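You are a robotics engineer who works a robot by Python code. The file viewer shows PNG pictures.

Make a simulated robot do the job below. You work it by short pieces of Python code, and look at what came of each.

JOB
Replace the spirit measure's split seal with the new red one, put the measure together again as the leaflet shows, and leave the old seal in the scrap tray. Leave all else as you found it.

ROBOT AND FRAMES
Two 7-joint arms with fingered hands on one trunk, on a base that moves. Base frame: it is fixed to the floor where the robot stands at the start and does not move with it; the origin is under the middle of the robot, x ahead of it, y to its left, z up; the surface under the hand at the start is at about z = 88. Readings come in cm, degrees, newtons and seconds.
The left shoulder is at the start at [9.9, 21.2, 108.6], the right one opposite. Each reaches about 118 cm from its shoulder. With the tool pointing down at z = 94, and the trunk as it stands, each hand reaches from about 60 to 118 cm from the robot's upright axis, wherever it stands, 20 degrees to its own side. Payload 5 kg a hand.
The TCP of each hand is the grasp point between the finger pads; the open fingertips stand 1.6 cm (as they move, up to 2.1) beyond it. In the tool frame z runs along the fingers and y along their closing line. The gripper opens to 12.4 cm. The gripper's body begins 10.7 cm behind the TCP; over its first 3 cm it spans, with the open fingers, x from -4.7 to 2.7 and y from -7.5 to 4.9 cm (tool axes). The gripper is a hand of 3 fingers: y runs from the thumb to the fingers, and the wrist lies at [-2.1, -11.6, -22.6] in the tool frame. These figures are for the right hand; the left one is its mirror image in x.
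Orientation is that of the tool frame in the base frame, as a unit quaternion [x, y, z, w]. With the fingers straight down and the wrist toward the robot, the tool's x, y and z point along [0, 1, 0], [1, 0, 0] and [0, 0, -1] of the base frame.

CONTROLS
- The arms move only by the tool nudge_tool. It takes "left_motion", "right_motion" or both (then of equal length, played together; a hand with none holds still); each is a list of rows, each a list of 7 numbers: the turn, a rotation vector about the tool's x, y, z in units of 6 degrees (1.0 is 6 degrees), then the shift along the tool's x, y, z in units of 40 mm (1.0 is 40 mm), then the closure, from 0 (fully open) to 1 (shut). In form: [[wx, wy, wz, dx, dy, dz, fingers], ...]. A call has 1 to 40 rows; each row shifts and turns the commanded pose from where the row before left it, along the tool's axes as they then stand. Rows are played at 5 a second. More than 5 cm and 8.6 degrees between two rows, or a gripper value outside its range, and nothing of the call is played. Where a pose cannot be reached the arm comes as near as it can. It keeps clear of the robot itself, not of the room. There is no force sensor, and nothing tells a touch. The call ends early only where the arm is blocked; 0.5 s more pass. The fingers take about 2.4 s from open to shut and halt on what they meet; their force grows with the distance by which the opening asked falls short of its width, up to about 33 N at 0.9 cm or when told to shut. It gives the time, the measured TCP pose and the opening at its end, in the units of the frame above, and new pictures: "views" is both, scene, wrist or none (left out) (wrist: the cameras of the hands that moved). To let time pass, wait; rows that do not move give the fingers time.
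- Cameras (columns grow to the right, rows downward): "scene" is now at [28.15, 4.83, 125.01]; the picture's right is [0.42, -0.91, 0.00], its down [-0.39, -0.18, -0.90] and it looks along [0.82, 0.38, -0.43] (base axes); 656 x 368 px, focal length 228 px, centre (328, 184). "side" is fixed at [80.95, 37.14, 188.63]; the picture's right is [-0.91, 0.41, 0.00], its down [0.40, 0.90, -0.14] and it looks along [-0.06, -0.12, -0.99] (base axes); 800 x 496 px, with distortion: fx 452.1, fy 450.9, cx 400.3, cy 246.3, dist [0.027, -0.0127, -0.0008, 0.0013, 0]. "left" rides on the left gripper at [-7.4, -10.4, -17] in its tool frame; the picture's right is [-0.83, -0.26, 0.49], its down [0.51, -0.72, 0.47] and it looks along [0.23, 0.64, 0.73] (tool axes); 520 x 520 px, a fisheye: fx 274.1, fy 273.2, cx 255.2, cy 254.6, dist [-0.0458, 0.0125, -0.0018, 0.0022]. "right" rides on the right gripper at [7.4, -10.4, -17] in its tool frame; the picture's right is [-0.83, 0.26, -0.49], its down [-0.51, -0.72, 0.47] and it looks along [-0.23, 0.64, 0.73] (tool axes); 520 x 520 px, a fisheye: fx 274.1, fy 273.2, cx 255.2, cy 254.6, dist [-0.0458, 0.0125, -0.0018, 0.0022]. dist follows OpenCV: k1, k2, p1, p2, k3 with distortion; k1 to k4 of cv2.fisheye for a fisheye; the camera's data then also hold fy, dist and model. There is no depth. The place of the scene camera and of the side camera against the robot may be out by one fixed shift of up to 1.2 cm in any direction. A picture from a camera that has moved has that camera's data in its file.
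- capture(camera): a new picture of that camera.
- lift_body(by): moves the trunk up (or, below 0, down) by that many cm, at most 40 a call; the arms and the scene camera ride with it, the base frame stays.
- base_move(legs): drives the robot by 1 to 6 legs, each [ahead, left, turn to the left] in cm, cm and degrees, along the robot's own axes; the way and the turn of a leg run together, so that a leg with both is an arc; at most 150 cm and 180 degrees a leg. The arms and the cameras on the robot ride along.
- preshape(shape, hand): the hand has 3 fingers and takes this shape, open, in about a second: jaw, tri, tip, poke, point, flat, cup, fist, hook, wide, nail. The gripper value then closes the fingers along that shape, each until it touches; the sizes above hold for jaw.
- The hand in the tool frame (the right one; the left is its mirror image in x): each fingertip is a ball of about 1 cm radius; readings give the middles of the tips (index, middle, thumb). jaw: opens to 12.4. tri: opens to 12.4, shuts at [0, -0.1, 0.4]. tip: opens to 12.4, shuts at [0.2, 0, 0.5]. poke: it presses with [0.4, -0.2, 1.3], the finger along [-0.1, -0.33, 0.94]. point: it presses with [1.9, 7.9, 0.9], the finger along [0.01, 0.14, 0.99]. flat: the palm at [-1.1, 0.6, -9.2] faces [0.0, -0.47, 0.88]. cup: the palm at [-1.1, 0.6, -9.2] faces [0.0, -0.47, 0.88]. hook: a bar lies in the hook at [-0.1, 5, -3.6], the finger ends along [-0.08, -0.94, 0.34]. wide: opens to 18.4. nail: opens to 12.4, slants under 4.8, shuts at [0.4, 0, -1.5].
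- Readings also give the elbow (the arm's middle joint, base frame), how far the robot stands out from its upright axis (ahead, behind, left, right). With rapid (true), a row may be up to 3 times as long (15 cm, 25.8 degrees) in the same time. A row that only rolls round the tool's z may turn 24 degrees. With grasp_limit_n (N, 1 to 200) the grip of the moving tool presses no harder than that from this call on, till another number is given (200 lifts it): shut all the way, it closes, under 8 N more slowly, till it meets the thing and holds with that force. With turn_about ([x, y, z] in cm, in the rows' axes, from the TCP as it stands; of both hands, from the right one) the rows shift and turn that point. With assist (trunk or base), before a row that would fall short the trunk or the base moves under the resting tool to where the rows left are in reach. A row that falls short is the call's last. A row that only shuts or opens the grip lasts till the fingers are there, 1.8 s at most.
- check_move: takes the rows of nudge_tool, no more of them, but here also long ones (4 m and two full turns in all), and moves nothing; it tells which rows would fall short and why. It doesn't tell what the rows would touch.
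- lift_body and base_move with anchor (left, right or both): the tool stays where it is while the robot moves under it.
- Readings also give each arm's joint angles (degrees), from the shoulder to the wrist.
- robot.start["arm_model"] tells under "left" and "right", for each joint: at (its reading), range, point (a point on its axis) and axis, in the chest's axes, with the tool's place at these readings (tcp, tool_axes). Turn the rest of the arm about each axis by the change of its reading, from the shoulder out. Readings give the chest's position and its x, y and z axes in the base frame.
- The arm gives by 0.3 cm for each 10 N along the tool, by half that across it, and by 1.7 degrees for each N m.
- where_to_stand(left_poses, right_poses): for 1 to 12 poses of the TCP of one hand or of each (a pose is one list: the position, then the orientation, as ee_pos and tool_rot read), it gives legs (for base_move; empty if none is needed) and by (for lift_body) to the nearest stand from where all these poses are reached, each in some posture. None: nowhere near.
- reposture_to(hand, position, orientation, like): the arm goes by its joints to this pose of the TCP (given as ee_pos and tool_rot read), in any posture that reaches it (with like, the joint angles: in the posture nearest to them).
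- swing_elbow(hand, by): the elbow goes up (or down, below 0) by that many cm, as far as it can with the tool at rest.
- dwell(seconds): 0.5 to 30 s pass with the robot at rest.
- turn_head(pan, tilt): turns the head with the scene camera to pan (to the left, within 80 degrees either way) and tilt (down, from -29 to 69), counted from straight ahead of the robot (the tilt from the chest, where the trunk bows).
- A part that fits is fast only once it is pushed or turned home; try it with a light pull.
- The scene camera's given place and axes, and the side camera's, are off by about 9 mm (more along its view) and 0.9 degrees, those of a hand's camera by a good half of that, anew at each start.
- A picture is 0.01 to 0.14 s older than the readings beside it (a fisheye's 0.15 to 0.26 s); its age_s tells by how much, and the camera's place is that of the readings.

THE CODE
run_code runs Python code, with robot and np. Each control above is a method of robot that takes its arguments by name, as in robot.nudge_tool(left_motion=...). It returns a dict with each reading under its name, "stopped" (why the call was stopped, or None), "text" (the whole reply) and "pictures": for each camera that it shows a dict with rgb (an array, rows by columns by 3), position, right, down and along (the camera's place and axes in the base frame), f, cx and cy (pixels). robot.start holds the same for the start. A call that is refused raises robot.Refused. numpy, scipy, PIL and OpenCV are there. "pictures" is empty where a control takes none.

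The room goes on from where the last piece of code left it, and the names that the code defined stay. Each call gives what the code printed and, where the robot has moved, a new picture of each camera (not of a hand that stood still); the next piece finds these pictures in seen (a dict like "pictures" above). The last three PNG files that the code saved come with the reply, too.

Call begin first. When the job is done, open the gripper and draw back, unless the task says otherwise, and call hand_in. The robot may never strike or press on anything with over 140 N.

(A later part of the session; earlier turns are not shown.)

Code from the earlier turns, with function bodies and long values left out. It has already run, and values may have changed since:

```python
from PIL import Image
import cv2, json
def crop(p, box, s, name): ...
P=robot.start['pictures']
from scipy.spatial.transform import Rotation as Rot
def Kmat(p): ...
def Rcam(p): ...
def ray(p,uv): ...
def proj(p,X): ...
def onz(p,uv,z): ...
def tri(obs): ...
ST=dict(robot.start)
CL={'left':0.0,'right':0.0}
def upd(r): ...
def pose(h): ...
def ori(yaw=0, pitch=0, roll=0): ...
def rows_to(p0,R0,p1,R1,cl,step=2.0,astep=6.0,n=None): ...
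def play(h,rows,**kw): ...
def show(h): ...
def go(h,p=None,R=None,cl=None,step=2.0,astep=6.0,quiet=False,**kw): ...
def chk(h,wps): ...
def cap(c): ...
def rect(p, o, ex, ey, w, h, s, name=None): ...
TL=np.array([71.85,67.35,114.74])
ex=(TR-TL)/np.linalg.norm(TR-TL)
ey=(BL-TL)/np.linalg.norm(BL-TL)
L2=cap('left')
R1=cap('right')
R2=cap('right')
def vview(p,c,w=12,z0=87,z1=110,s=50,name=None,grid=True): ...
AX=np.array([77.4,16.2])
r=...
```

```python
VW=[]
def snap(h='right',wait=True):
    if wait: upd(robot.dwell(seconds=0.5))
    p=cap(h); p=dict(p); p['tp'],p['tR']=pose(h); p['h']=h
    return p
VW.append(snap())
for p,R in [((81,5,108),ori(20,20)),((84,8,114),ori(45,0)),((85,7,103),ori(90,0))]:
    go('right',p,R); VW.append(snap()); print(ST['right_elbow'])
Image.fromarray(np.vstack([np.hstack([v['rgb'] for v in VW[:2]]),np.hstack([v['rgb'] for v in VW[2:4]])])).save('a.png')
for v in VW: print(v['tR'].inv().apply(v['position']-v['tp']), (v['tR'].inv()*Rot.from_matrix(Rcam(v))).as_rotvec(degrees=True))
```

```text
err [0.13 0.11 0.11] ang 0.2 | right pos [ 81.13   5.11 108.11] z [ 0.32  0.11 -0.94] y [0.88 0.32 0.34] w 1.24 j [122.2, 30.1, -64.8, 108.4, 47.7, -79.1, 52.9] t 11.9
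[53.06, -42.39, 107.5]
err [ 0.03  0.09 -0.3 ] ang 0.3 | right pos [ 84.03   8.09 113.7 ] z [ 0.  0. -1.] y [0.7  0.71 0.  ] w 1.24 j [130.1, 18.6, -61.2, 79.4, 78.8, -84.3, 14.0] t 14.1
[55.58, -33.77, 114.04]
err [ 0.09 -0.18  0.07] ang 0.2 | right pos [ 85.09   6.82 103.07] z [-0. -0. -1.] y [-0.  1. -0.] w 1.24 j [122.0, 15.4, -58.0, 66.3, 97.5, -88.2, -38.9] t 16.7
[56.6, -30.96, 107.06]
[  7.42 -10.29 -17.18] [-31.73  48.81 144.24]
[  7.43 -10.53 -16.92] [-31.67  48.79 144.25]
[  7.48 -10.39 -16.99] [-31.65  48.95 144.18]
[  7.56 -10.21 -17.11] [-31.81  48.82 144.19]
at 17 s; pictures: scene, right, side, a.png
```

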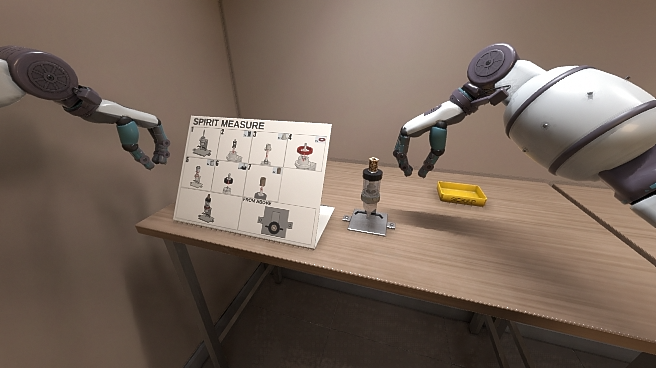

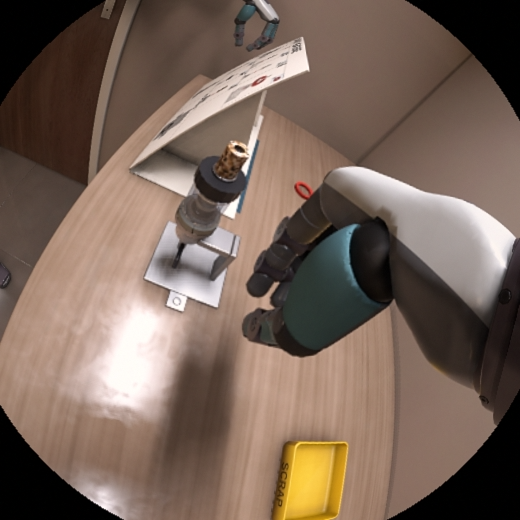

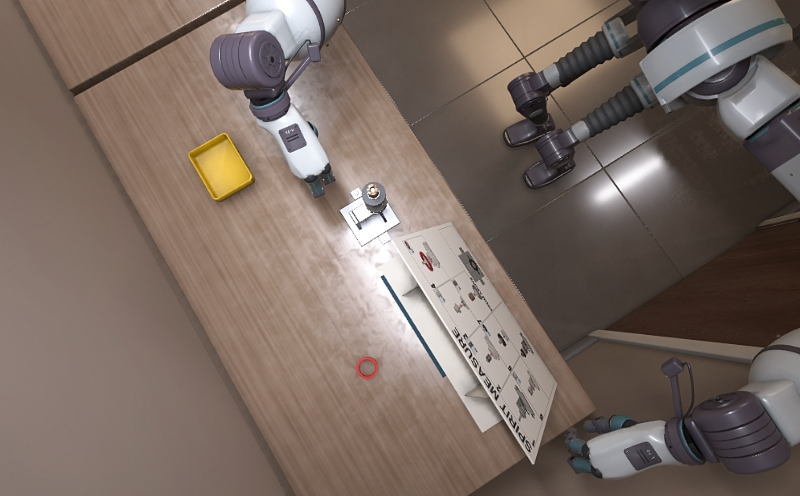

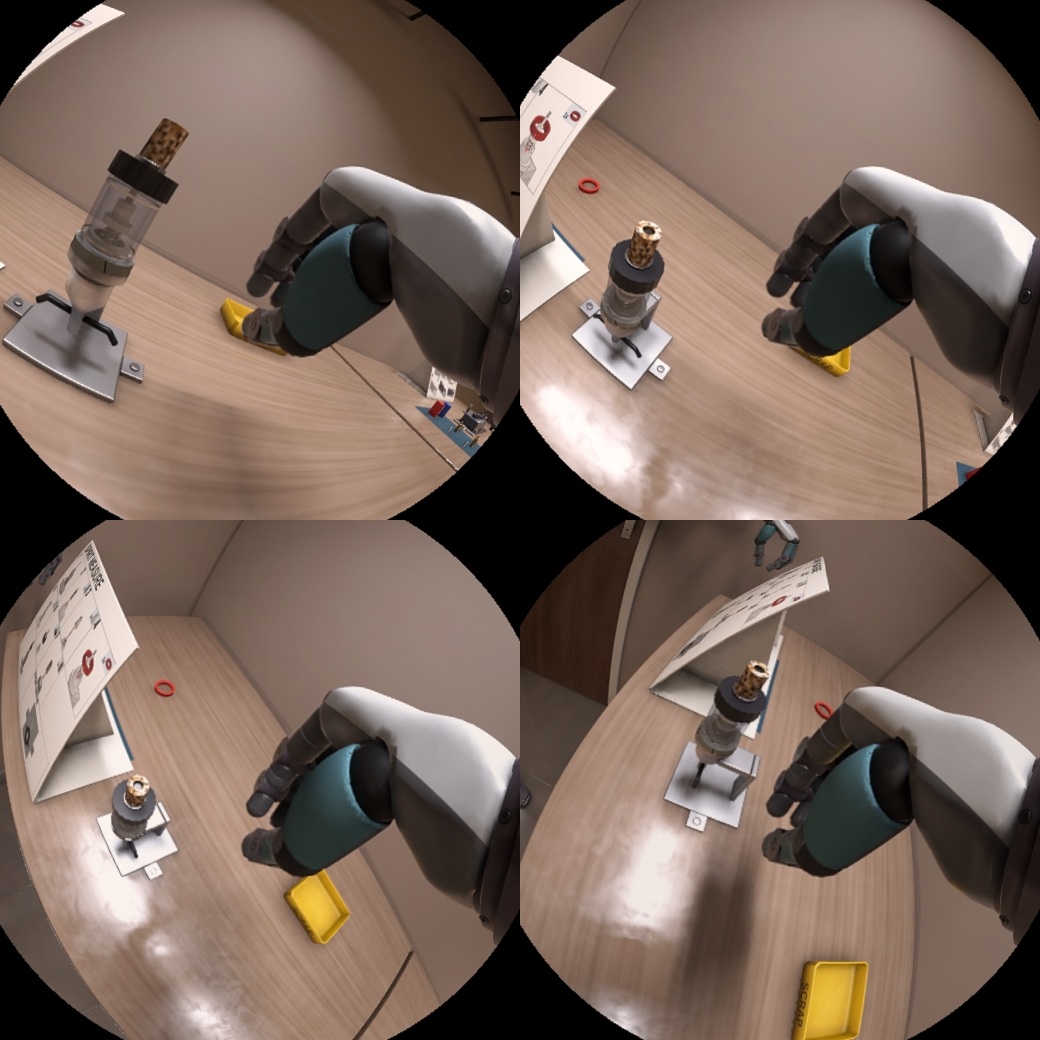

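```python
CAMT={'right':np.array([7.4,-10.4,-17.0]),'left':np.array([-7.4,-10.4,-17.0])}
CAMR={'right':Rot.from_matrix(np.array([[(v['tR'].inv()*Rot.from_matrix(Rcam(v))).as_matrix()] for v in VW])[:,0]).mean()}
v=P['right']; print((Rot.from_quat(robot.start['right_tool_rot']).inv()*Rot.from_matrix(Rcam(v))).as_rotvec(degrees=True), CAMR['right'].as_rotvec(degrees=True))
def campose_tool(v):
    R=Rot.from_matrix(Rcam(v))*CAMR[v['h']].inv(); return v['position']-R.apply(CAMT[v['h']]),R
CMD={'right':campose_tool(VW[-1]),'left':pose('left')}
print(CMD['right'][0])
def mv(h,p=None,R=None,cl=None,step=2.0,astep=6.0,quiet=False,n=None,**kw):
    p0,R0=CMD[h]
    p=p0 if p is None else np.array(p,float); R=R0 if R is None else R
    r=play(h,rows_to(p0,R0,p,R,CL[h] if cl is None else cl,step,astep,n),**kw)
    CMD[h]=(p,R)
    p2,R2=pose(h)
    if r.get('stopped') or np.linalg.norm(p2-p)>0.8: print('!! off',p2-p, r['text'][:300])
    if not quiet: print(h[0],'cmd',p,'err',p2-p,'ang',(R2*R.inv()).as_rotvec(degrees=True),'w',ST[h+'_gripper_width'],'elb',ST[h+'_elbow'],'t',ST['clock'])
    return r
def snap(h='right',wait=0.5):
    if wait: upd(robot.dwell(seconds=wait))
    p=dict(cap(h)); p['tp'],p['tR']=pose(h); p['h']=h; p['cp'],p['cR']=CMD[h]
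    return p
for p,R in [((85,7,103),ori(90,0)),((86,12,103),ori(85,25)),((87,13,112),ori(115,0)),((86,10,116),ori(80,-20)),((84,8,112),ori(45,0)),((84,7,100),ori(45,35))]:
    mv('right',p,R); v=snap(); VW.append(v); a,b=campose_tool(v); print('   cam-derived',a-v['cp'],(b*v['cR'].inv()).as_rotvec(degrees=True),' read',v['tp']-v['cp'])
Image.fromarray(np.vstack([np.hstack([v['rgb'] for v in VW[4:7]]),np.hstack([v['rgb'] for v in VW[7:10]])])).save('a.png')
```

```text
[-31.8   48.93 144.16] [-31.72  48.84 144.21]
[ 84.95   6.99 103.2 ]
r cmd [ 85.   7. 103.] err [ 0.06 -0.02  0.04] ang [-0.11  0.11  0.  ] w 1.24 elb [57.09, -31.32, 107.07] t 17.7
   cam-derived [ 0.16 -0.05  0.08] [-0.12  0.01 -0.11]  read [ 0.05 -0.02  0.05]
r cmd [ 86.  12. 103.] err [ 0.16  0.05 -0.16] ang [-0.14  0.31 -0.1 ] w 1.24 elb [55.31, -32.52, 98.33] t 19.8
   cam-derived [-0.01 -0.1   0.06] [-0.14  0.29 -0.15]  read [ 0.16  0.04 -0.17]
r cmd [ 87.  13. 112.] err [ 0.    0.03 -0.06] ang [ 0.06  0.25 -0.04] w 1.24 elb [56.33, -14.28, 118.64] t 22.2
   cam-derived [-0.03 -0.12 -0.02] [ 0.06  0.15 -0.2 ]  read [ 0.07 -0.04 -0.13]
r cmd [ 86.  10. 116.] err [ 0.17 -0.29 -0.09] ang [ 0.24  0.13 -0.4 ] w 1.24 elb [55.45, -18.77, 123.48] t 24.5
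   cam-derived [ 0.15 -0.28 -0.15] [ 0.23  0.12 -0.31]  read [ 0.16 -0.28 -0.07]
r cmd [ 84.   8. 112.] err [ 0.05 -0.12 -0.19] ang [ 0.11 -0.04 -0.28] w 1.24 elb [54.63, -36.17, 118.42] t 26.8
   cam-derived [ 0.07 -0.2   0.05] [-0.07  0.   -0.08]  read [ 0.06 -0.11 -0.21]
r cmd [ 84.   7. 100.] err [ 0.14 -0.24  0.52] ang [ 0.13 -0.12 -0.16] w 1.24 elb [48.71, -48.32, 102.04] t 29.2
   cam-derived [ 0.08 -0.31  0.27] [-0.05 -0.05 -0.32]  read [ 0.15 -0.33  0.28]
at 30 s; pictures: scene, right, side, a.png
```

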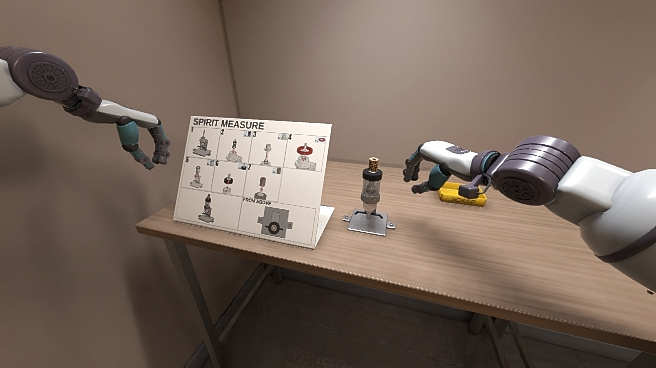

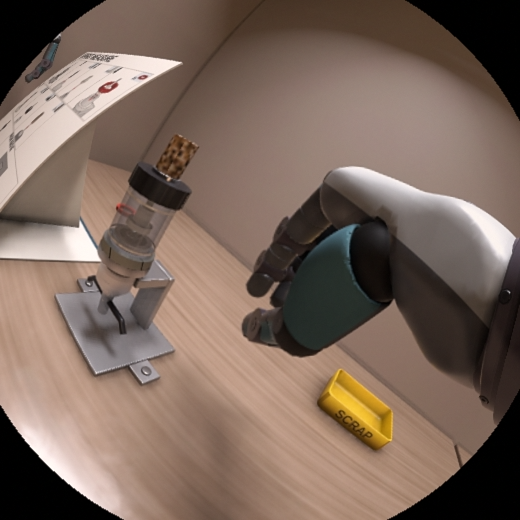

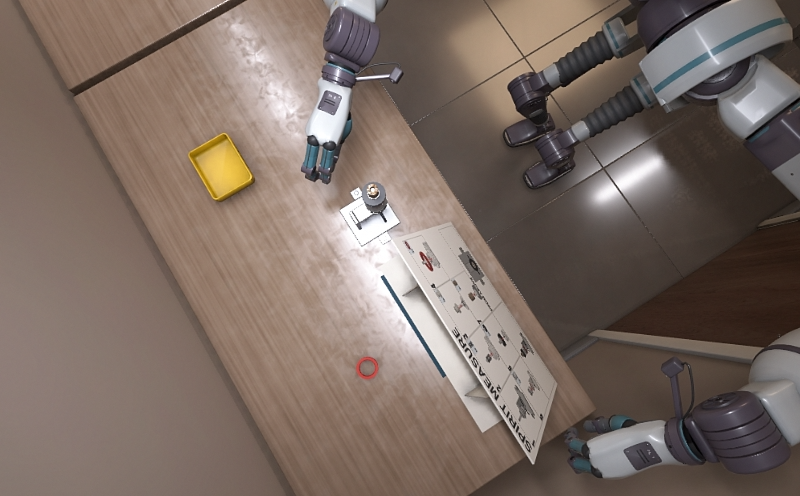

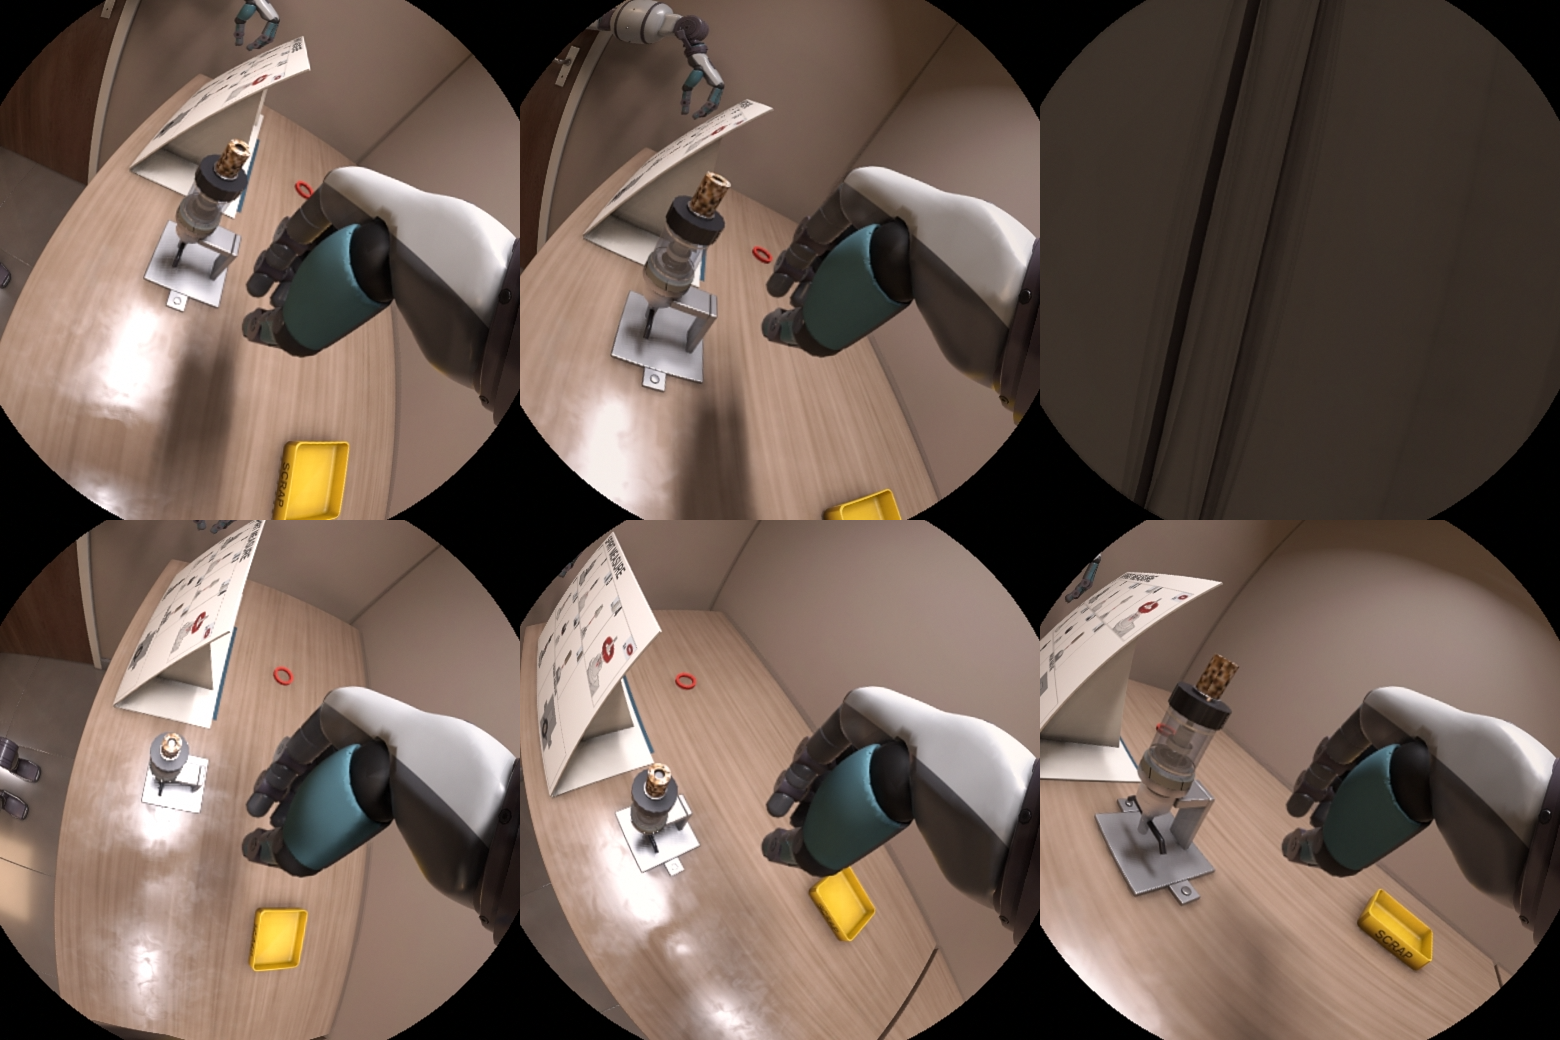

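```python
CV=[VW[i] for i in (0,1,2,4,5,7,8,9)]
def hview(p,c,z,w=16,s=25,name=None,grid=True,h=None):
    # seen from above: image up = +x, image right = -y
    h=h or w
    im=rect(p,[c[0]+h/2,c[1]+w/2,z],[0,-1,0],[-1,0,0],w,h,s).copy()
    if grid:
        for x in range(int(np.ceil(c[0]-h/2)),int(c[0]+h/2)+1):
            r=int(round((c[0]+h/2-x)*s)); cv2.line(im,(0,r),(8,r),(0,255,0),1)
            if x%2==0: cv2.putText(im,str(x),(10,r+4),0,0.35,(0,255,0),1)
        for y in range(int(np.ceil(c[1]-w/2)),int(c[1]+w/2)+1):
            q=int(round((c[1]+w/2-y)*s)); cv2.line(im,(q,0),(q,8),(0,255,0),1)
            if y%2==0: cv2.putText(im,str(y),(q-6,20),0,0.35,(0,255,0),1)
    if name: Image.fromarray(im).save(name)
    return im
def tile(ims,n,name):
    ims=list(ims)
    while len(ims)%n: ims.append(np.zeros_like(ims[0]))
    Image.fromarray(np.vstack([np.hstack(ims[i:i+n]) for i in range(0,len(ims),n)])).save(name)
tile([hview(v,(79.5,16.5),88.6,16,25) for v in CV],4,'a.png')
tile([hview(v,(77.4,16.2),108,4,100) for v in CV],4,'b.png')
```

```text
at 30 s; pictures: a.png, b.png
```

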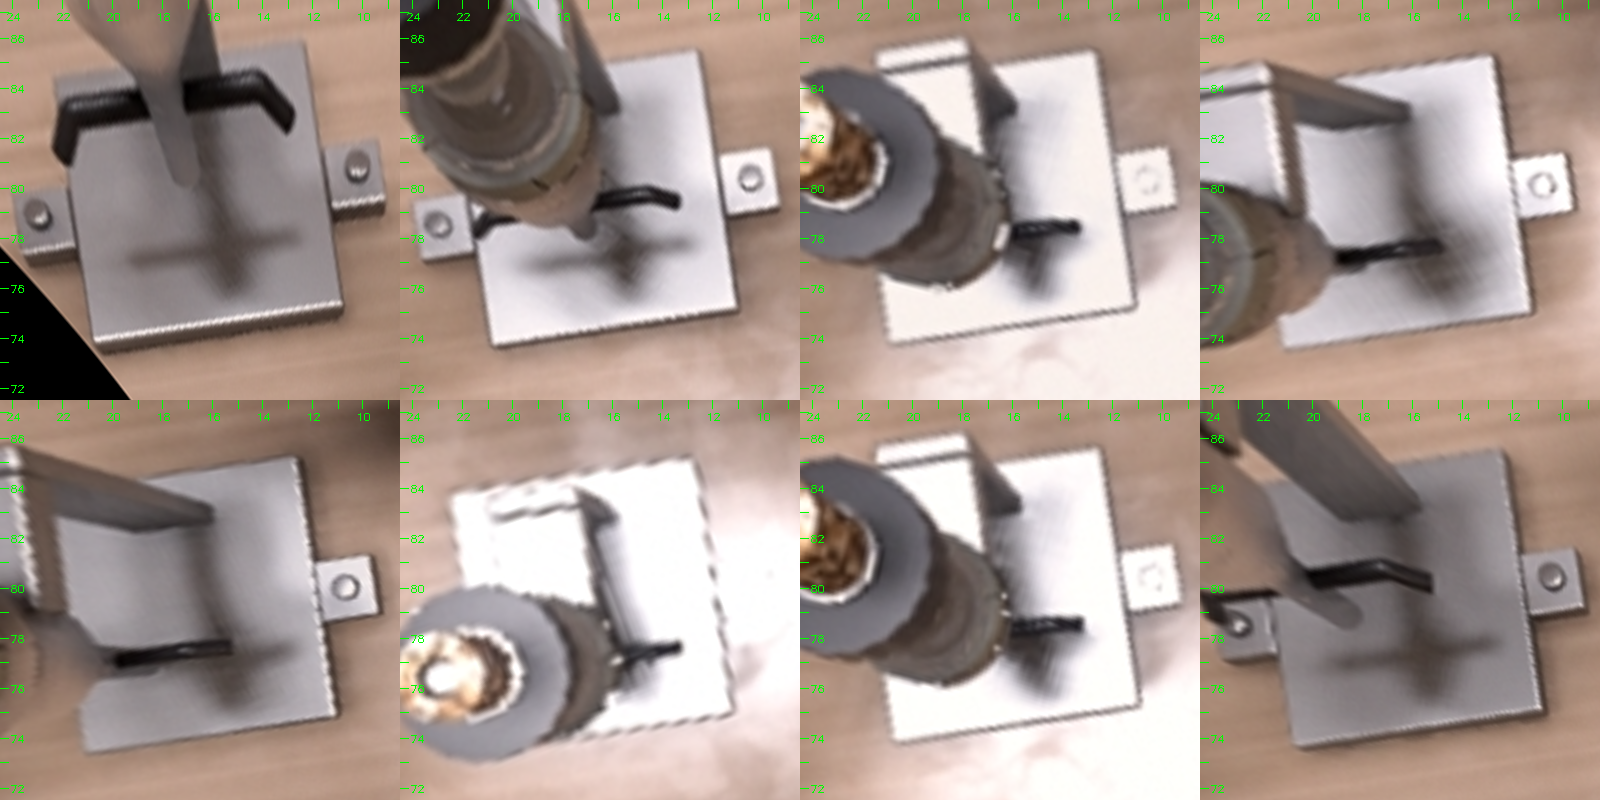

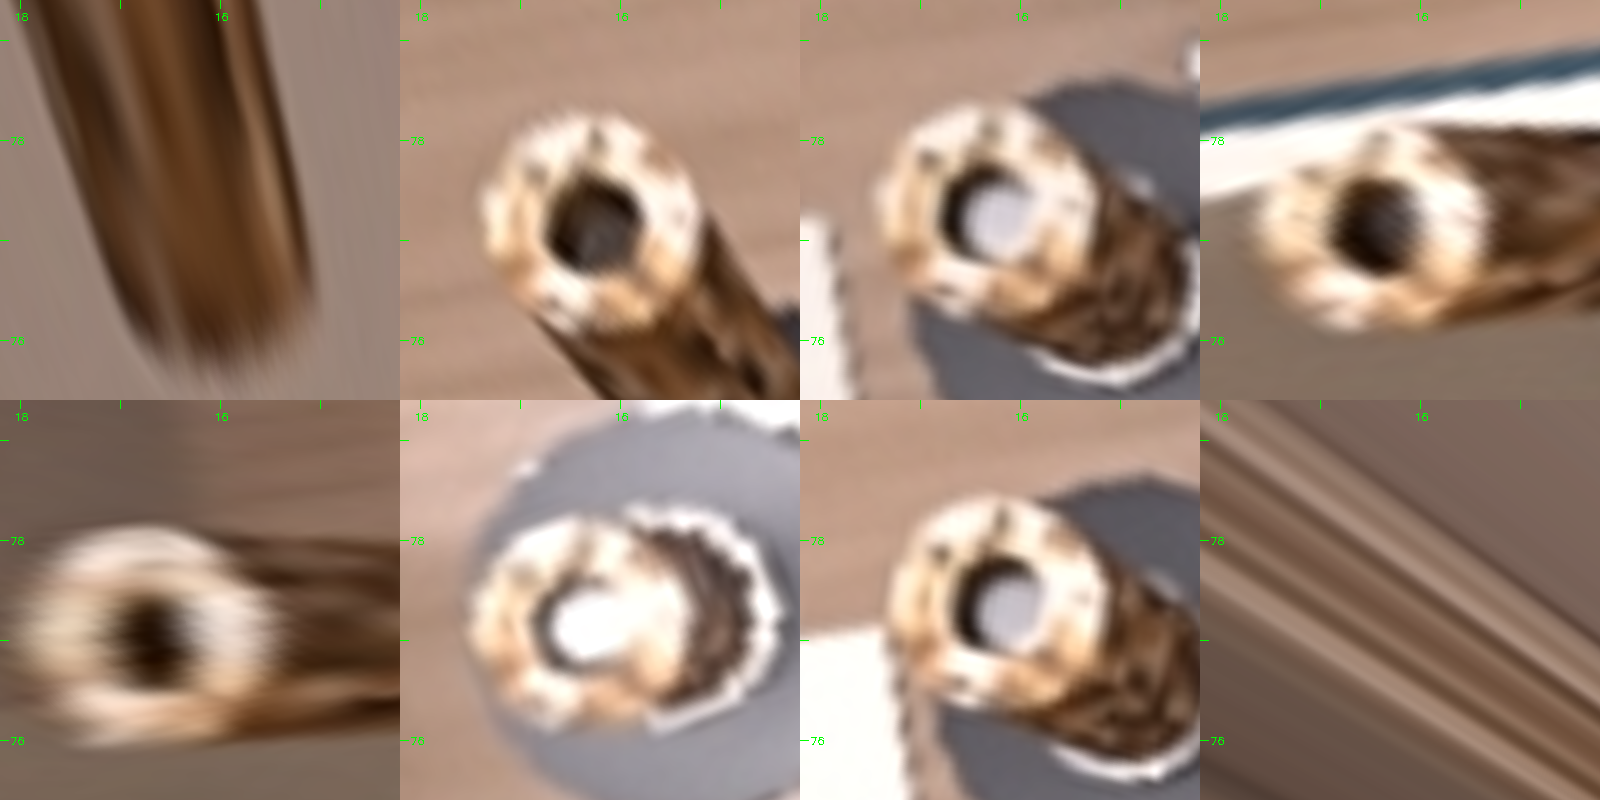

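```python
def pcrop(p,X,half=20,s=10):
    uv=proj(p,X); u0,v0=int(round(uv[0]))-half,int(round(uv[1]))-half
    im=np.array(Image.fromarray(p['rgb']).crop((u0,v0,u0+2*half,v0+2*half)).resize((2*half*s,2*half*s),Image.BICUBIC))
    return im,(u0,v0)
ims=[];org={}
for nm,X in dict(lt=(78.1,27,114.7),ring=(92.7,46,88.5)).items():
    for i,v in enumerate(CV):
        im,o=pcrop(v,X,20,10); org[nm,i]=o; ims.append(im)
tile(ims[:8],4,'a.png'); tile(ims[8:],4,'b.png')
tile([vview(v,AX,w=8,z0=96,z1=110,s=50) for v in (CV[0],CV[4],CV[7])],3,'c.png')
```

```text
at 30 s; pictures: a.png, b.png, c.png
```

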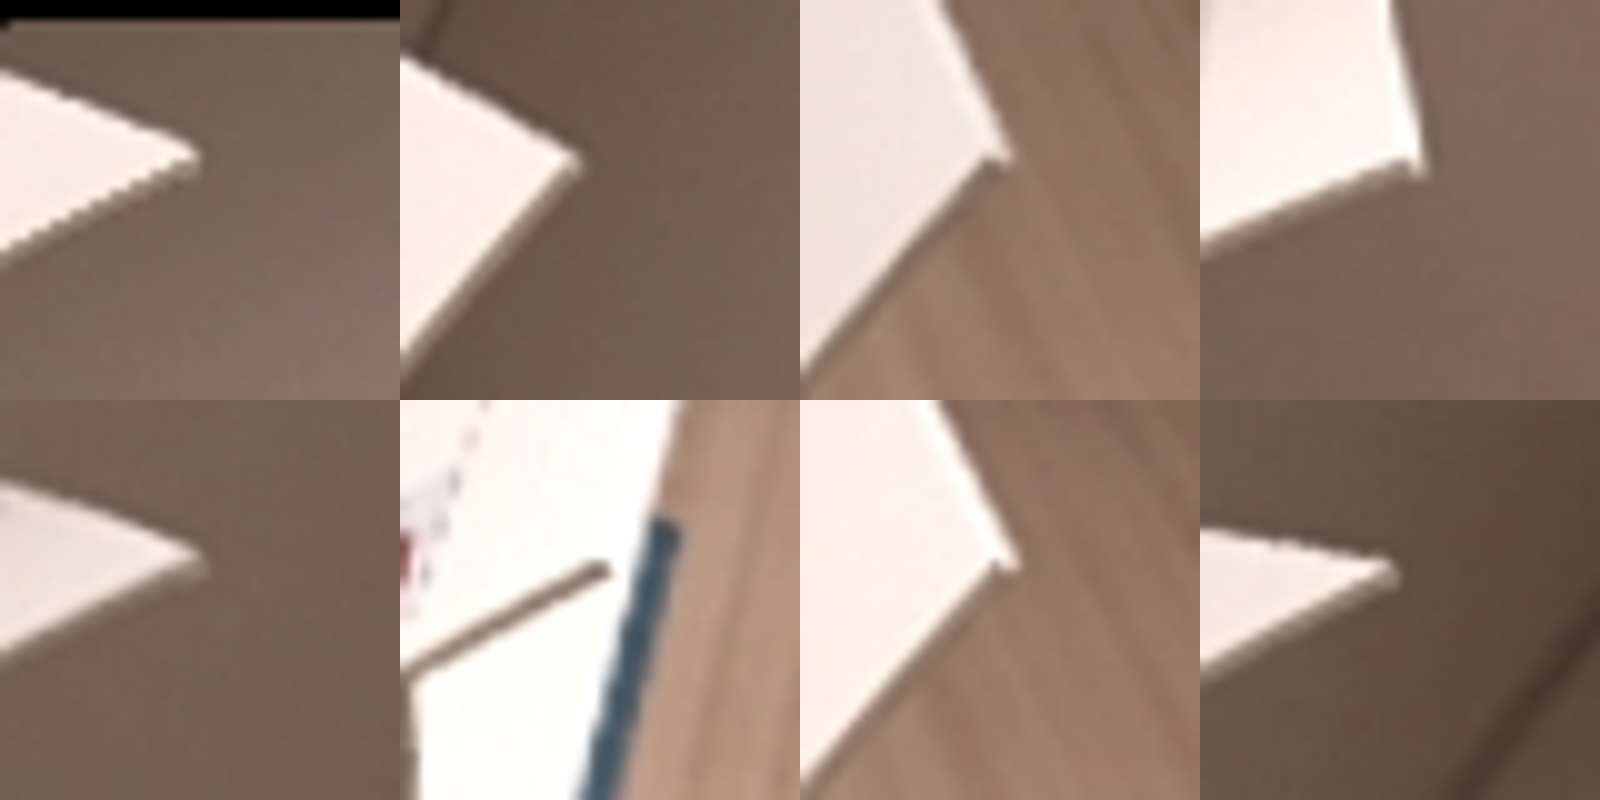

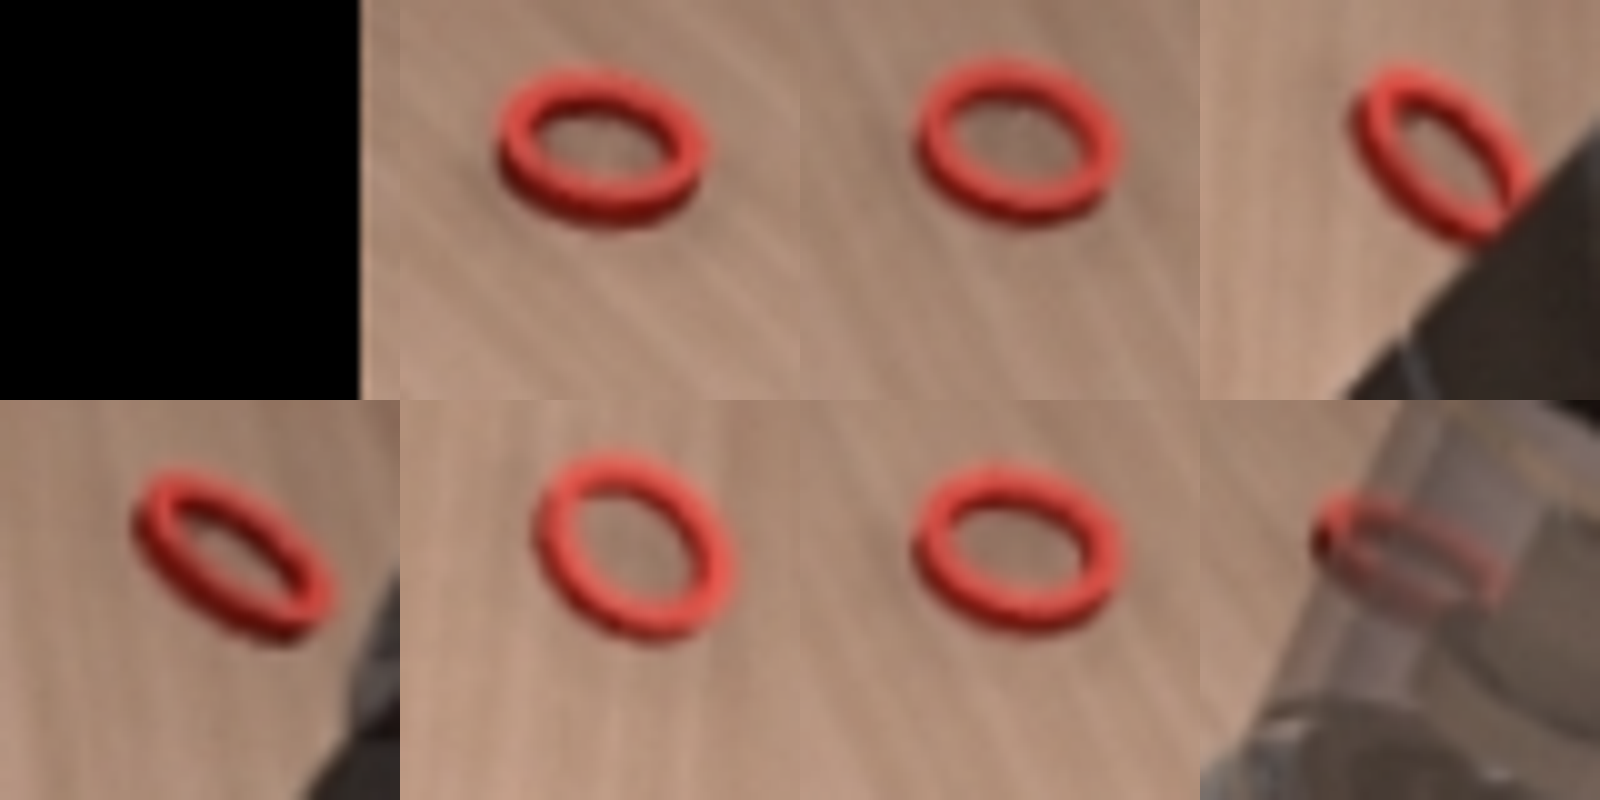

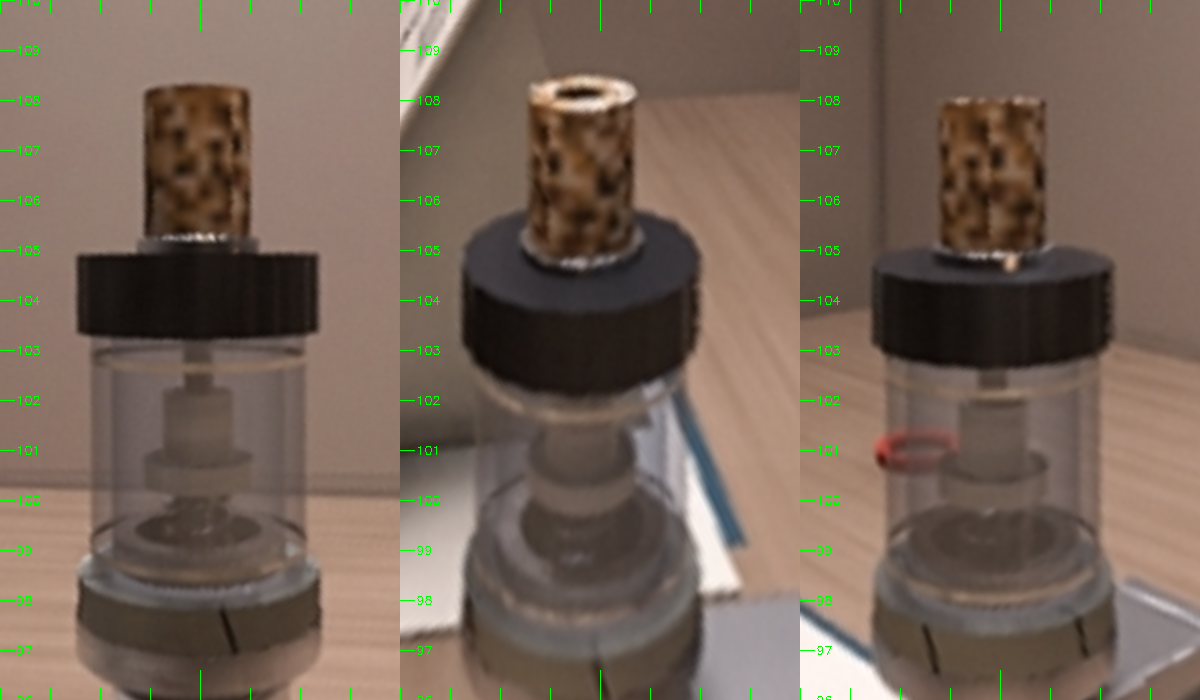

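```python
from scipy.optimize import least_squares
obs=[]
T={0:dict(FL=(95,340),FR=(341,303),BR=(303,40),SR=(357,166),SL=(38,215)),
1:dict(FL=(94,346),FR=(337,308),BR=(297,50),SR=(351,178),SL=(37,224)),
2:dict(FL=(90,343),FR=(335,305),BR=(295,50),SR=(349,180)),
3:dict(FL=(86,348),FR=(332,312),BR=(293,56),SR=(343,185)),
4:dict(FL=(86,351),FR=(335,314),BR=(297,57),SR=(345,187)),
5:dict(FR=(333,311),BR=(294,58)),
6:dict(FL=(93,343),FR=(340,306),BR=(300,49),SR=(352,178)),
7:dict(FL=(96,346),FR=(341,308),BR=(303,51),SR=(351,177),SL=(39,224))}
for i,d in T.items():
    for k,(u,w) in d.items(): obs.append((i,k,proj(CV[i],[87.5-w/25,24.5-u/25,88.6])))
for i,(u,w) in {1:(193,224),2:(187,213),3:(175,226),4:(148,238),5:(181,222),6:(197,206)}.items(): obs.append((i,'cork',proj(CV[i],[79.4-w/100,18.2-u/100,108])))
def vpt(p,c,a,z):
    c=np.array([c[0],c[1],0.]); d=c-p['position']; d[2]=0; d/=np.linalg.norm(d); e=np.array([d[1],-d[0],0]); return c+a*e+[0,0,z]
obs.append((0,'cork',proj(CV[0],vpt(CV[0],AX,-0.04,108.2)))); obs.append((7,'cork',proj(CV[7],vpt(CV[7],AX,-0.16,108.0))))
for nm,d in dict(lt={0:(203,166),1:(185,168),2:(213,168),3:(226,178),4:(208,168),5:(212,174),6:(219,173),7:(200,181)},ring={1:(203,147),2:(218,143),3:(240,158),4:(233,158),5:(235,151),6:(218,150),7:(210,153)}).items():
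    for i,uv in d.items(): obs.append((i,nm,np.array(org[nm,i])+np.array(uv)/10-0.5))
names=sorted({o[1] for o in obs})
X0={k:tri([(CV[i],uv) for i,n,uv in obs if n==k])[0] for k in names}
def adj(v,dt,dr,wt=np.zeros(3),wr=np.zeros(3)):
    # dt,dr: mount error in the camera's axes; wt,wr: error of this one pose in the base frame
    q=dict(v); R=Rcam(v); q['position']=v['position']+R@dt+wt
    R=Rot.from_rotvec(np.radians(wr)).as_matrix()@R@Rot.from_rotvec(np.radians(dr)).as_matrix()
    q['right'],q['down'],q['along']=R.T; return q
def res(x,sp=0.06,sr=0.08):
    dt,dr=x[:3],x[3:6]; Xs=x[6:6+3*len(names)].reshape(-1,3); W=x[6+3*len(names):].reshape(-1,6)
    vs=[adj(v,dt,dr,W[i,:3],W[i,3:]) for i,v in enumerate(CV)]
    r=[(proj(vs[i],Xs[names.index(n)])-uv)/0.5 for i,n,uv in obs]
    return np.concatenate(r+[W[:,:3].ravel()/sp,W[:,3:].ravel()/sr,dt/0.4,dr/0.5])
x0=np.concatenate([np.zeros(6),np.array([X0[k] for k in names]).ravel(),np.zeros(6*len(CV))])
s=least_squares(res,x0); x=s.x; C=np.linalg.inv(s.jac.T@s.jac); sd=np.sqrt(np.diag(C))
print('mount',x[:6],sd[:6]); print('rms px',np.sqrt(np.mean(s.fun[:2*len(obs)]**2))*0.5)
PT={k:x[6+3*j:9+3*j] for j,k in enumerate(names)}
for j,k in enumerate(names): print(k,PT[k],sd[6+3*j:9+3*j])
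W=x[6+3*len(names):].reshape(-1,6); print(W)
MOUNT={'right':(x[:3].copy(),x[3:6].copy()),'left':(np.zeros(3),np.zeros(3))}
CA=[adj(v,x[:3],x[3:6],W[i,:3],W[i,3:]) for i,v in enumerate(CV)]
AX=PT['cork'][:2].copy()
tile([vview(v,AX,w=8,z0=87,z1=110,s=50) for v in (CA[0],CA[4],CA[7])],3,'c.png')
```

```text
mount [-0.19  0.23  0.26 -0.29 -0.02 -0.07] [0.09 0.13 0.15 0.12 0.15 0.13]
rms px 0.21388127309097202
BR [85.22 12.28 88.6 ] [0.08 0.07 0.15]
FL [73.67 20.42 88.6 ] [0.09 0.1  0.15]
FR [75.12 10.78 88.58] [0.08 0.07 0.15]
SL [78.4  22.53 88.69] [0.12 0.13 0.17]
SR [80.07 10.2  88.87] [0.07 0.07 0.15]
cork [ 77.18  16.06 107.67] [0.07 0.07 0.13]
lt [ 78.08  27.08 114.49] [0.08 0.1  0.14]
ring [92.91 46.74 88.79] [0.17 0.26 0.21]
[[-0.03 -0.01 -0.03  0.    0.04  0.01]
 [ 0.07 -0.05  0.01 -0.03 -0.04 -0.05]
 [-0.01 -0.02  0.   -0.03  0.   -0.01]
 [-0.04 -0.03  0.01 -0.02  0.    0.04]
 [ 0.06 -0.01 -0.06 -0.05 -0.   -0.  ]
 [ 0.01  0.01  0.02  0.01  0.   -0.02]
 [-0.04  0.05 -0.03  0.05  0.    0.03]
 [-0.01  0.06  0.07  0.06 -0.02  0.  ]]
at 30 s; pictures: c.png
```

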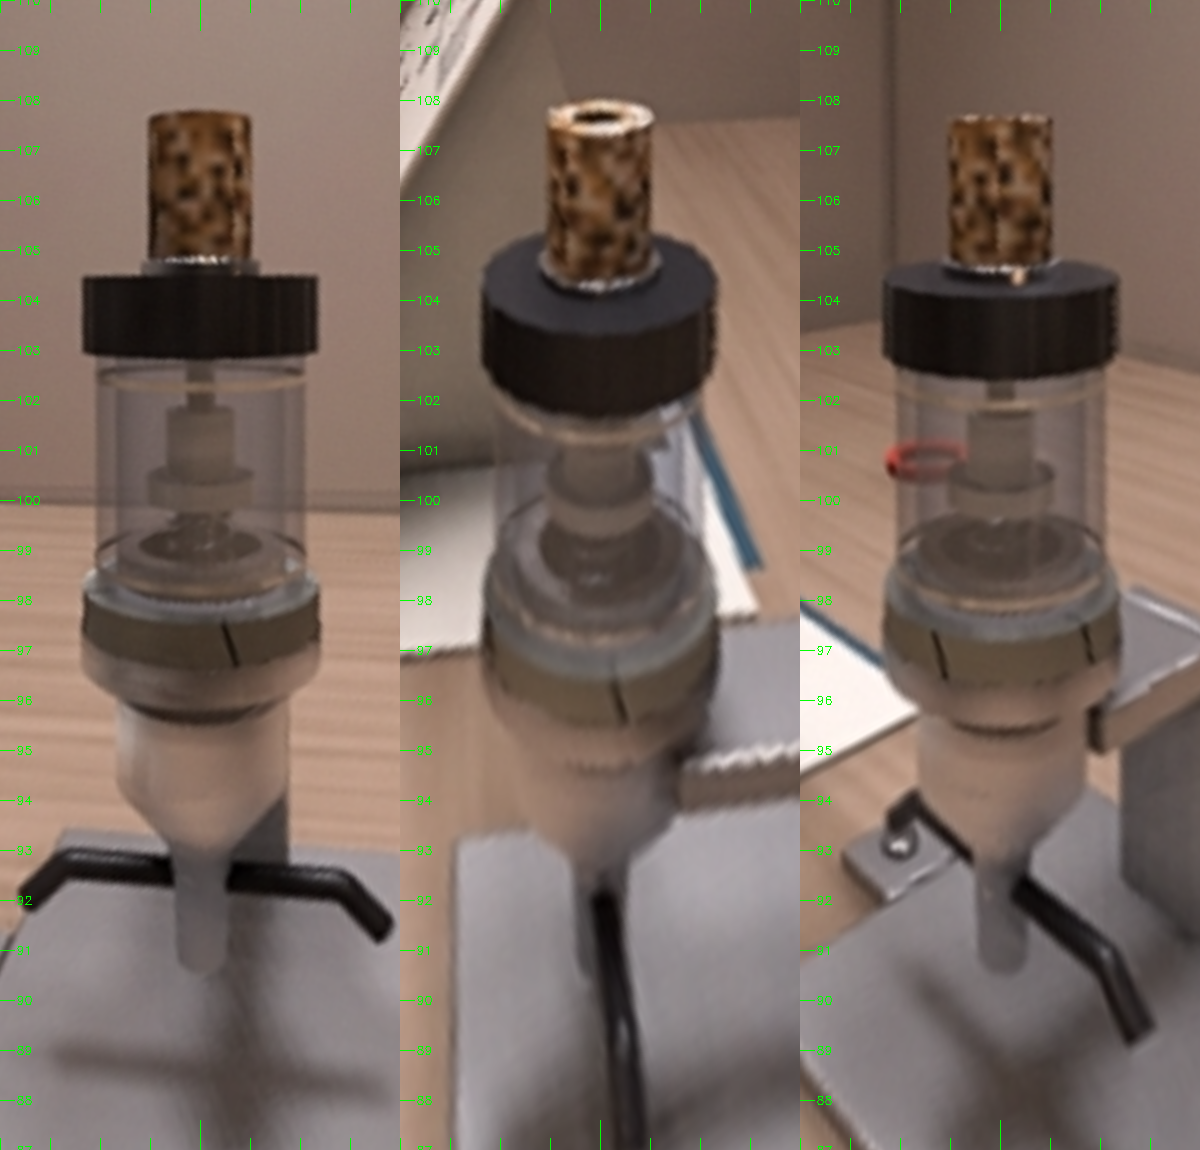

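```python
mv('right',(74,-4,108),ori(80,0))
def grip(h,cl,n=1,**kw):
    r=play(h,[[0,0,0,0,0,0,float(cl)]]*n,**kw); print('cl',cl,'w',ST[h+'_gripper_width'],ST[h+'_fingertips']); return r
for sh in ('jaw','tri'):
    upd(robot.preshape(shape=sh,hand='right')); CL['right']=0; print(sh)
    for c in (0.4,0.5,0.6,0.7,0.83):
        grip('right',c,2)
        if c==0.6: globals()['im_'+sh]=(cap('scene'),cap('right'))
tile([pcrop(im_jaw[0],(74,-4,112),50,6)[0],pcrop(im_tri[0],(74,-4,112),50,6)[0],pcrop(im_jaw[1],(74,-4,108),100,3)[0],pcrop(im_tri[1],(74,-4,108),100,3)[0]],2,'a.png')
```

```text
r cmd [ 74.  -4. 108.] err [ 0.05 -0.23 -0.22] ang [ 0.09 -0.24 -0.1 ] w 1.24 elb [48.84, -48.75, 114.38] t 31.9
jaw
cl 0.4 w 7.44 [[0.89, 4.63, 0.53], [-1.59, 4.68, 0.55], [0.03, -4.74, 0.36]]
cl 0.5 w 6.25 [[0.86, 4.09, 0.45], [-1.55, 4.15, 0.53], [0.09, -4.16, 0.42]]
cl 0.6 w 4.93 [[0.77, 3.47, 0.47], [-1.52, 3.41, 0.49], [0.04, -3.52, 0.38]]
cl 0.7 w 3.44 [[0.99, 2.83, 0.63], [-1.51, 2.83, 0.51], [-0.04, -2.95, 0.38]]
cl 0.83 w 2.27 [[0.97, 2.08, 0.48], [-1.45, 2.03, 0.53], [0.11, -2.08, 0.32]]
tri
cl 0.4 w 7.46 [[1.2, 4.74, 0.53], [-1.33, 4.7, 0.48], [-0.01, -4.8, 0.32]]
cl 0.5 w 6.26 [[1.19, 4.09, 0.53], [-1.18, 4.14, 0.47], [-0.01, -4.18, 0.44]]
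cl 0.6 w 4.97 [[1.23, 3.41, 0.5], [-1.23, 3.49, 0.46], [-0.04, -3.58, 0.35]]
cl 0.7 w 3.6 [[1.31, 2.82, 0.51], [-1.19, 2.79, 0.46], [0.01, -2.95, 0.37]]
cl 0.83 w 2.09 [[1.24, 1.99, 0.52], [-1.15, 2.16, 0.47], [-0.02, -2.14, 0.3]]
at 46 s; pictures: scene, right, side, a.png
```

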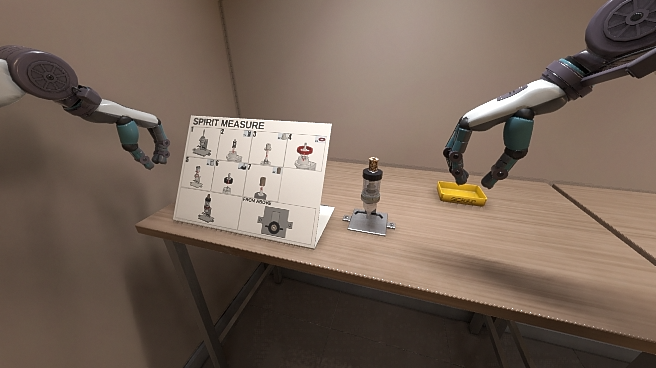

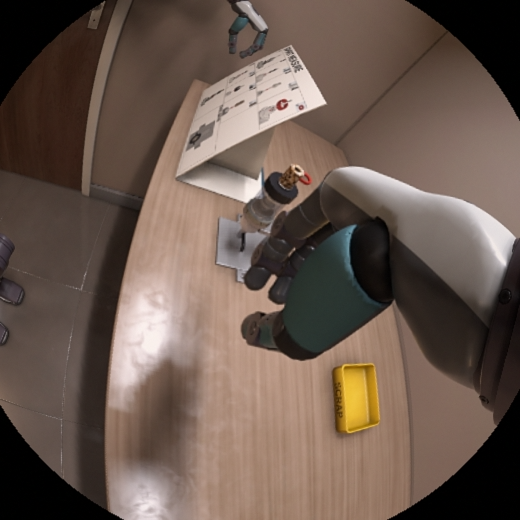

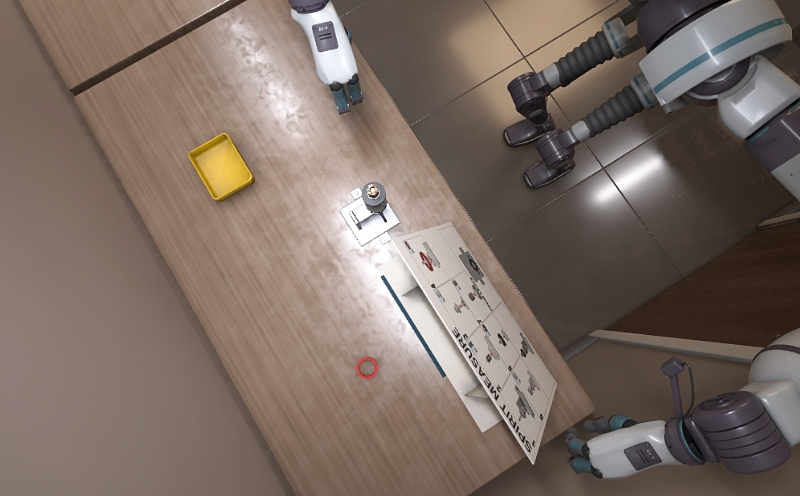

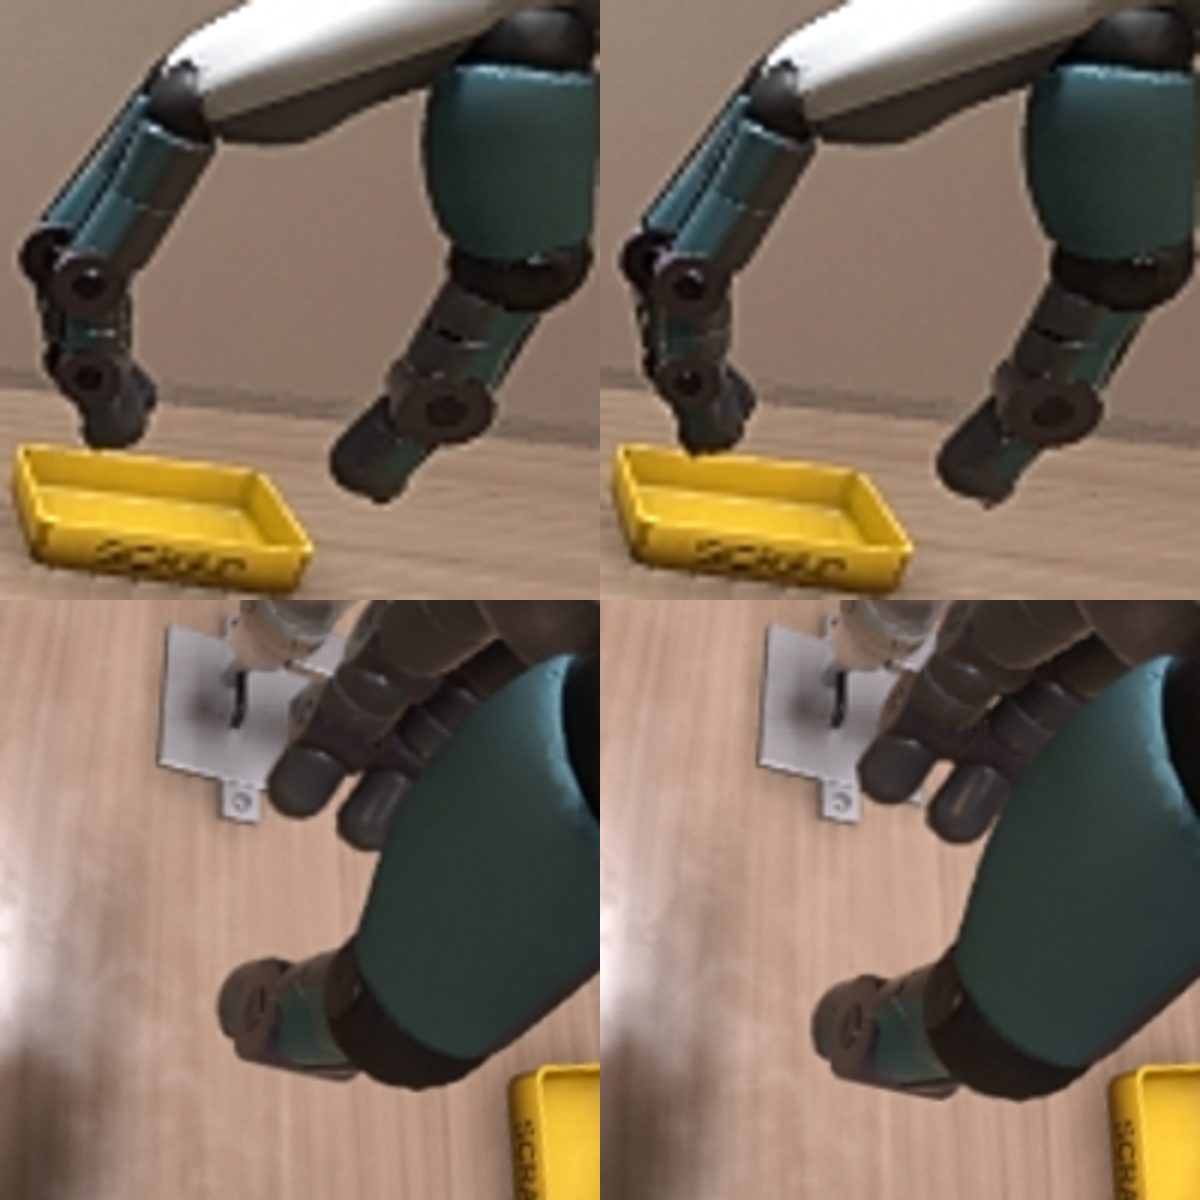

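```python
S=seen['side']
for uv in [(595,331),(700,347),(790,350),(565,357),(600,343),(700,358),(750,222),(800,205)]: print(uv,onz(S,uv,0))
print(ST['left_elbow'],ST['stands out'])
v=adj(seen['right'],*MOUNT['right'])
for uv in [(90,193),(115,200),(143,207),(84,192)]: print('wall foot',onz(v,uv,0))
for uv in [(197,79),(150,190),(110,350),(108,470)]: print('edge',onz(v,uv,88.3))
r=upd(robot.turn_head(pan=-25,tilt=45)); H1=r['pictures']['scene']
r=upd(robot.turn_head(pan=70,tilt=30)); H2=r['pictures']['scene']
Image.fromarray(np.vstack([H1['rgb'],H2['rgb']])).resize((984,1104)).save('a.png')
upd(robot.turn_head(pan=25,tilt=25));
```

```text
(595, 331) [12.22 77.99  0.  ]
(700, 347) [-23.22 100.66   0.  ]
(790, 350) [-55.28 116.16   0.  ]
(565, 357) [28.06 82.33  0.  ]
(600, 343) [12.61 83.07  0.  ]
(700, 358) [-21.08 104.46   0.  ]
(750, 222) [-67.21  63.95   0.  ]
(800, 205) [-89.68  66.08   0.  ]
[2.92, 67.95, 117.03] [80.1, 29.7, 79.5, 57.7]
wall foot [15.94 80.51  0.  ]
wall foot [31.97 82.98  0.  ]
wall foot [49.06 86.29  0.  ]
wall foot [12.24 79.48  0.  ]
edge [52.25 74.08 88.3 ]
edge [59.85 20.03 88.3 ]
edge [63.44 -7.64 88.3 ]
edge [ 66.29 -23.69  88.3 ]
at 52 s; pictures: scene, side, a.png
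```

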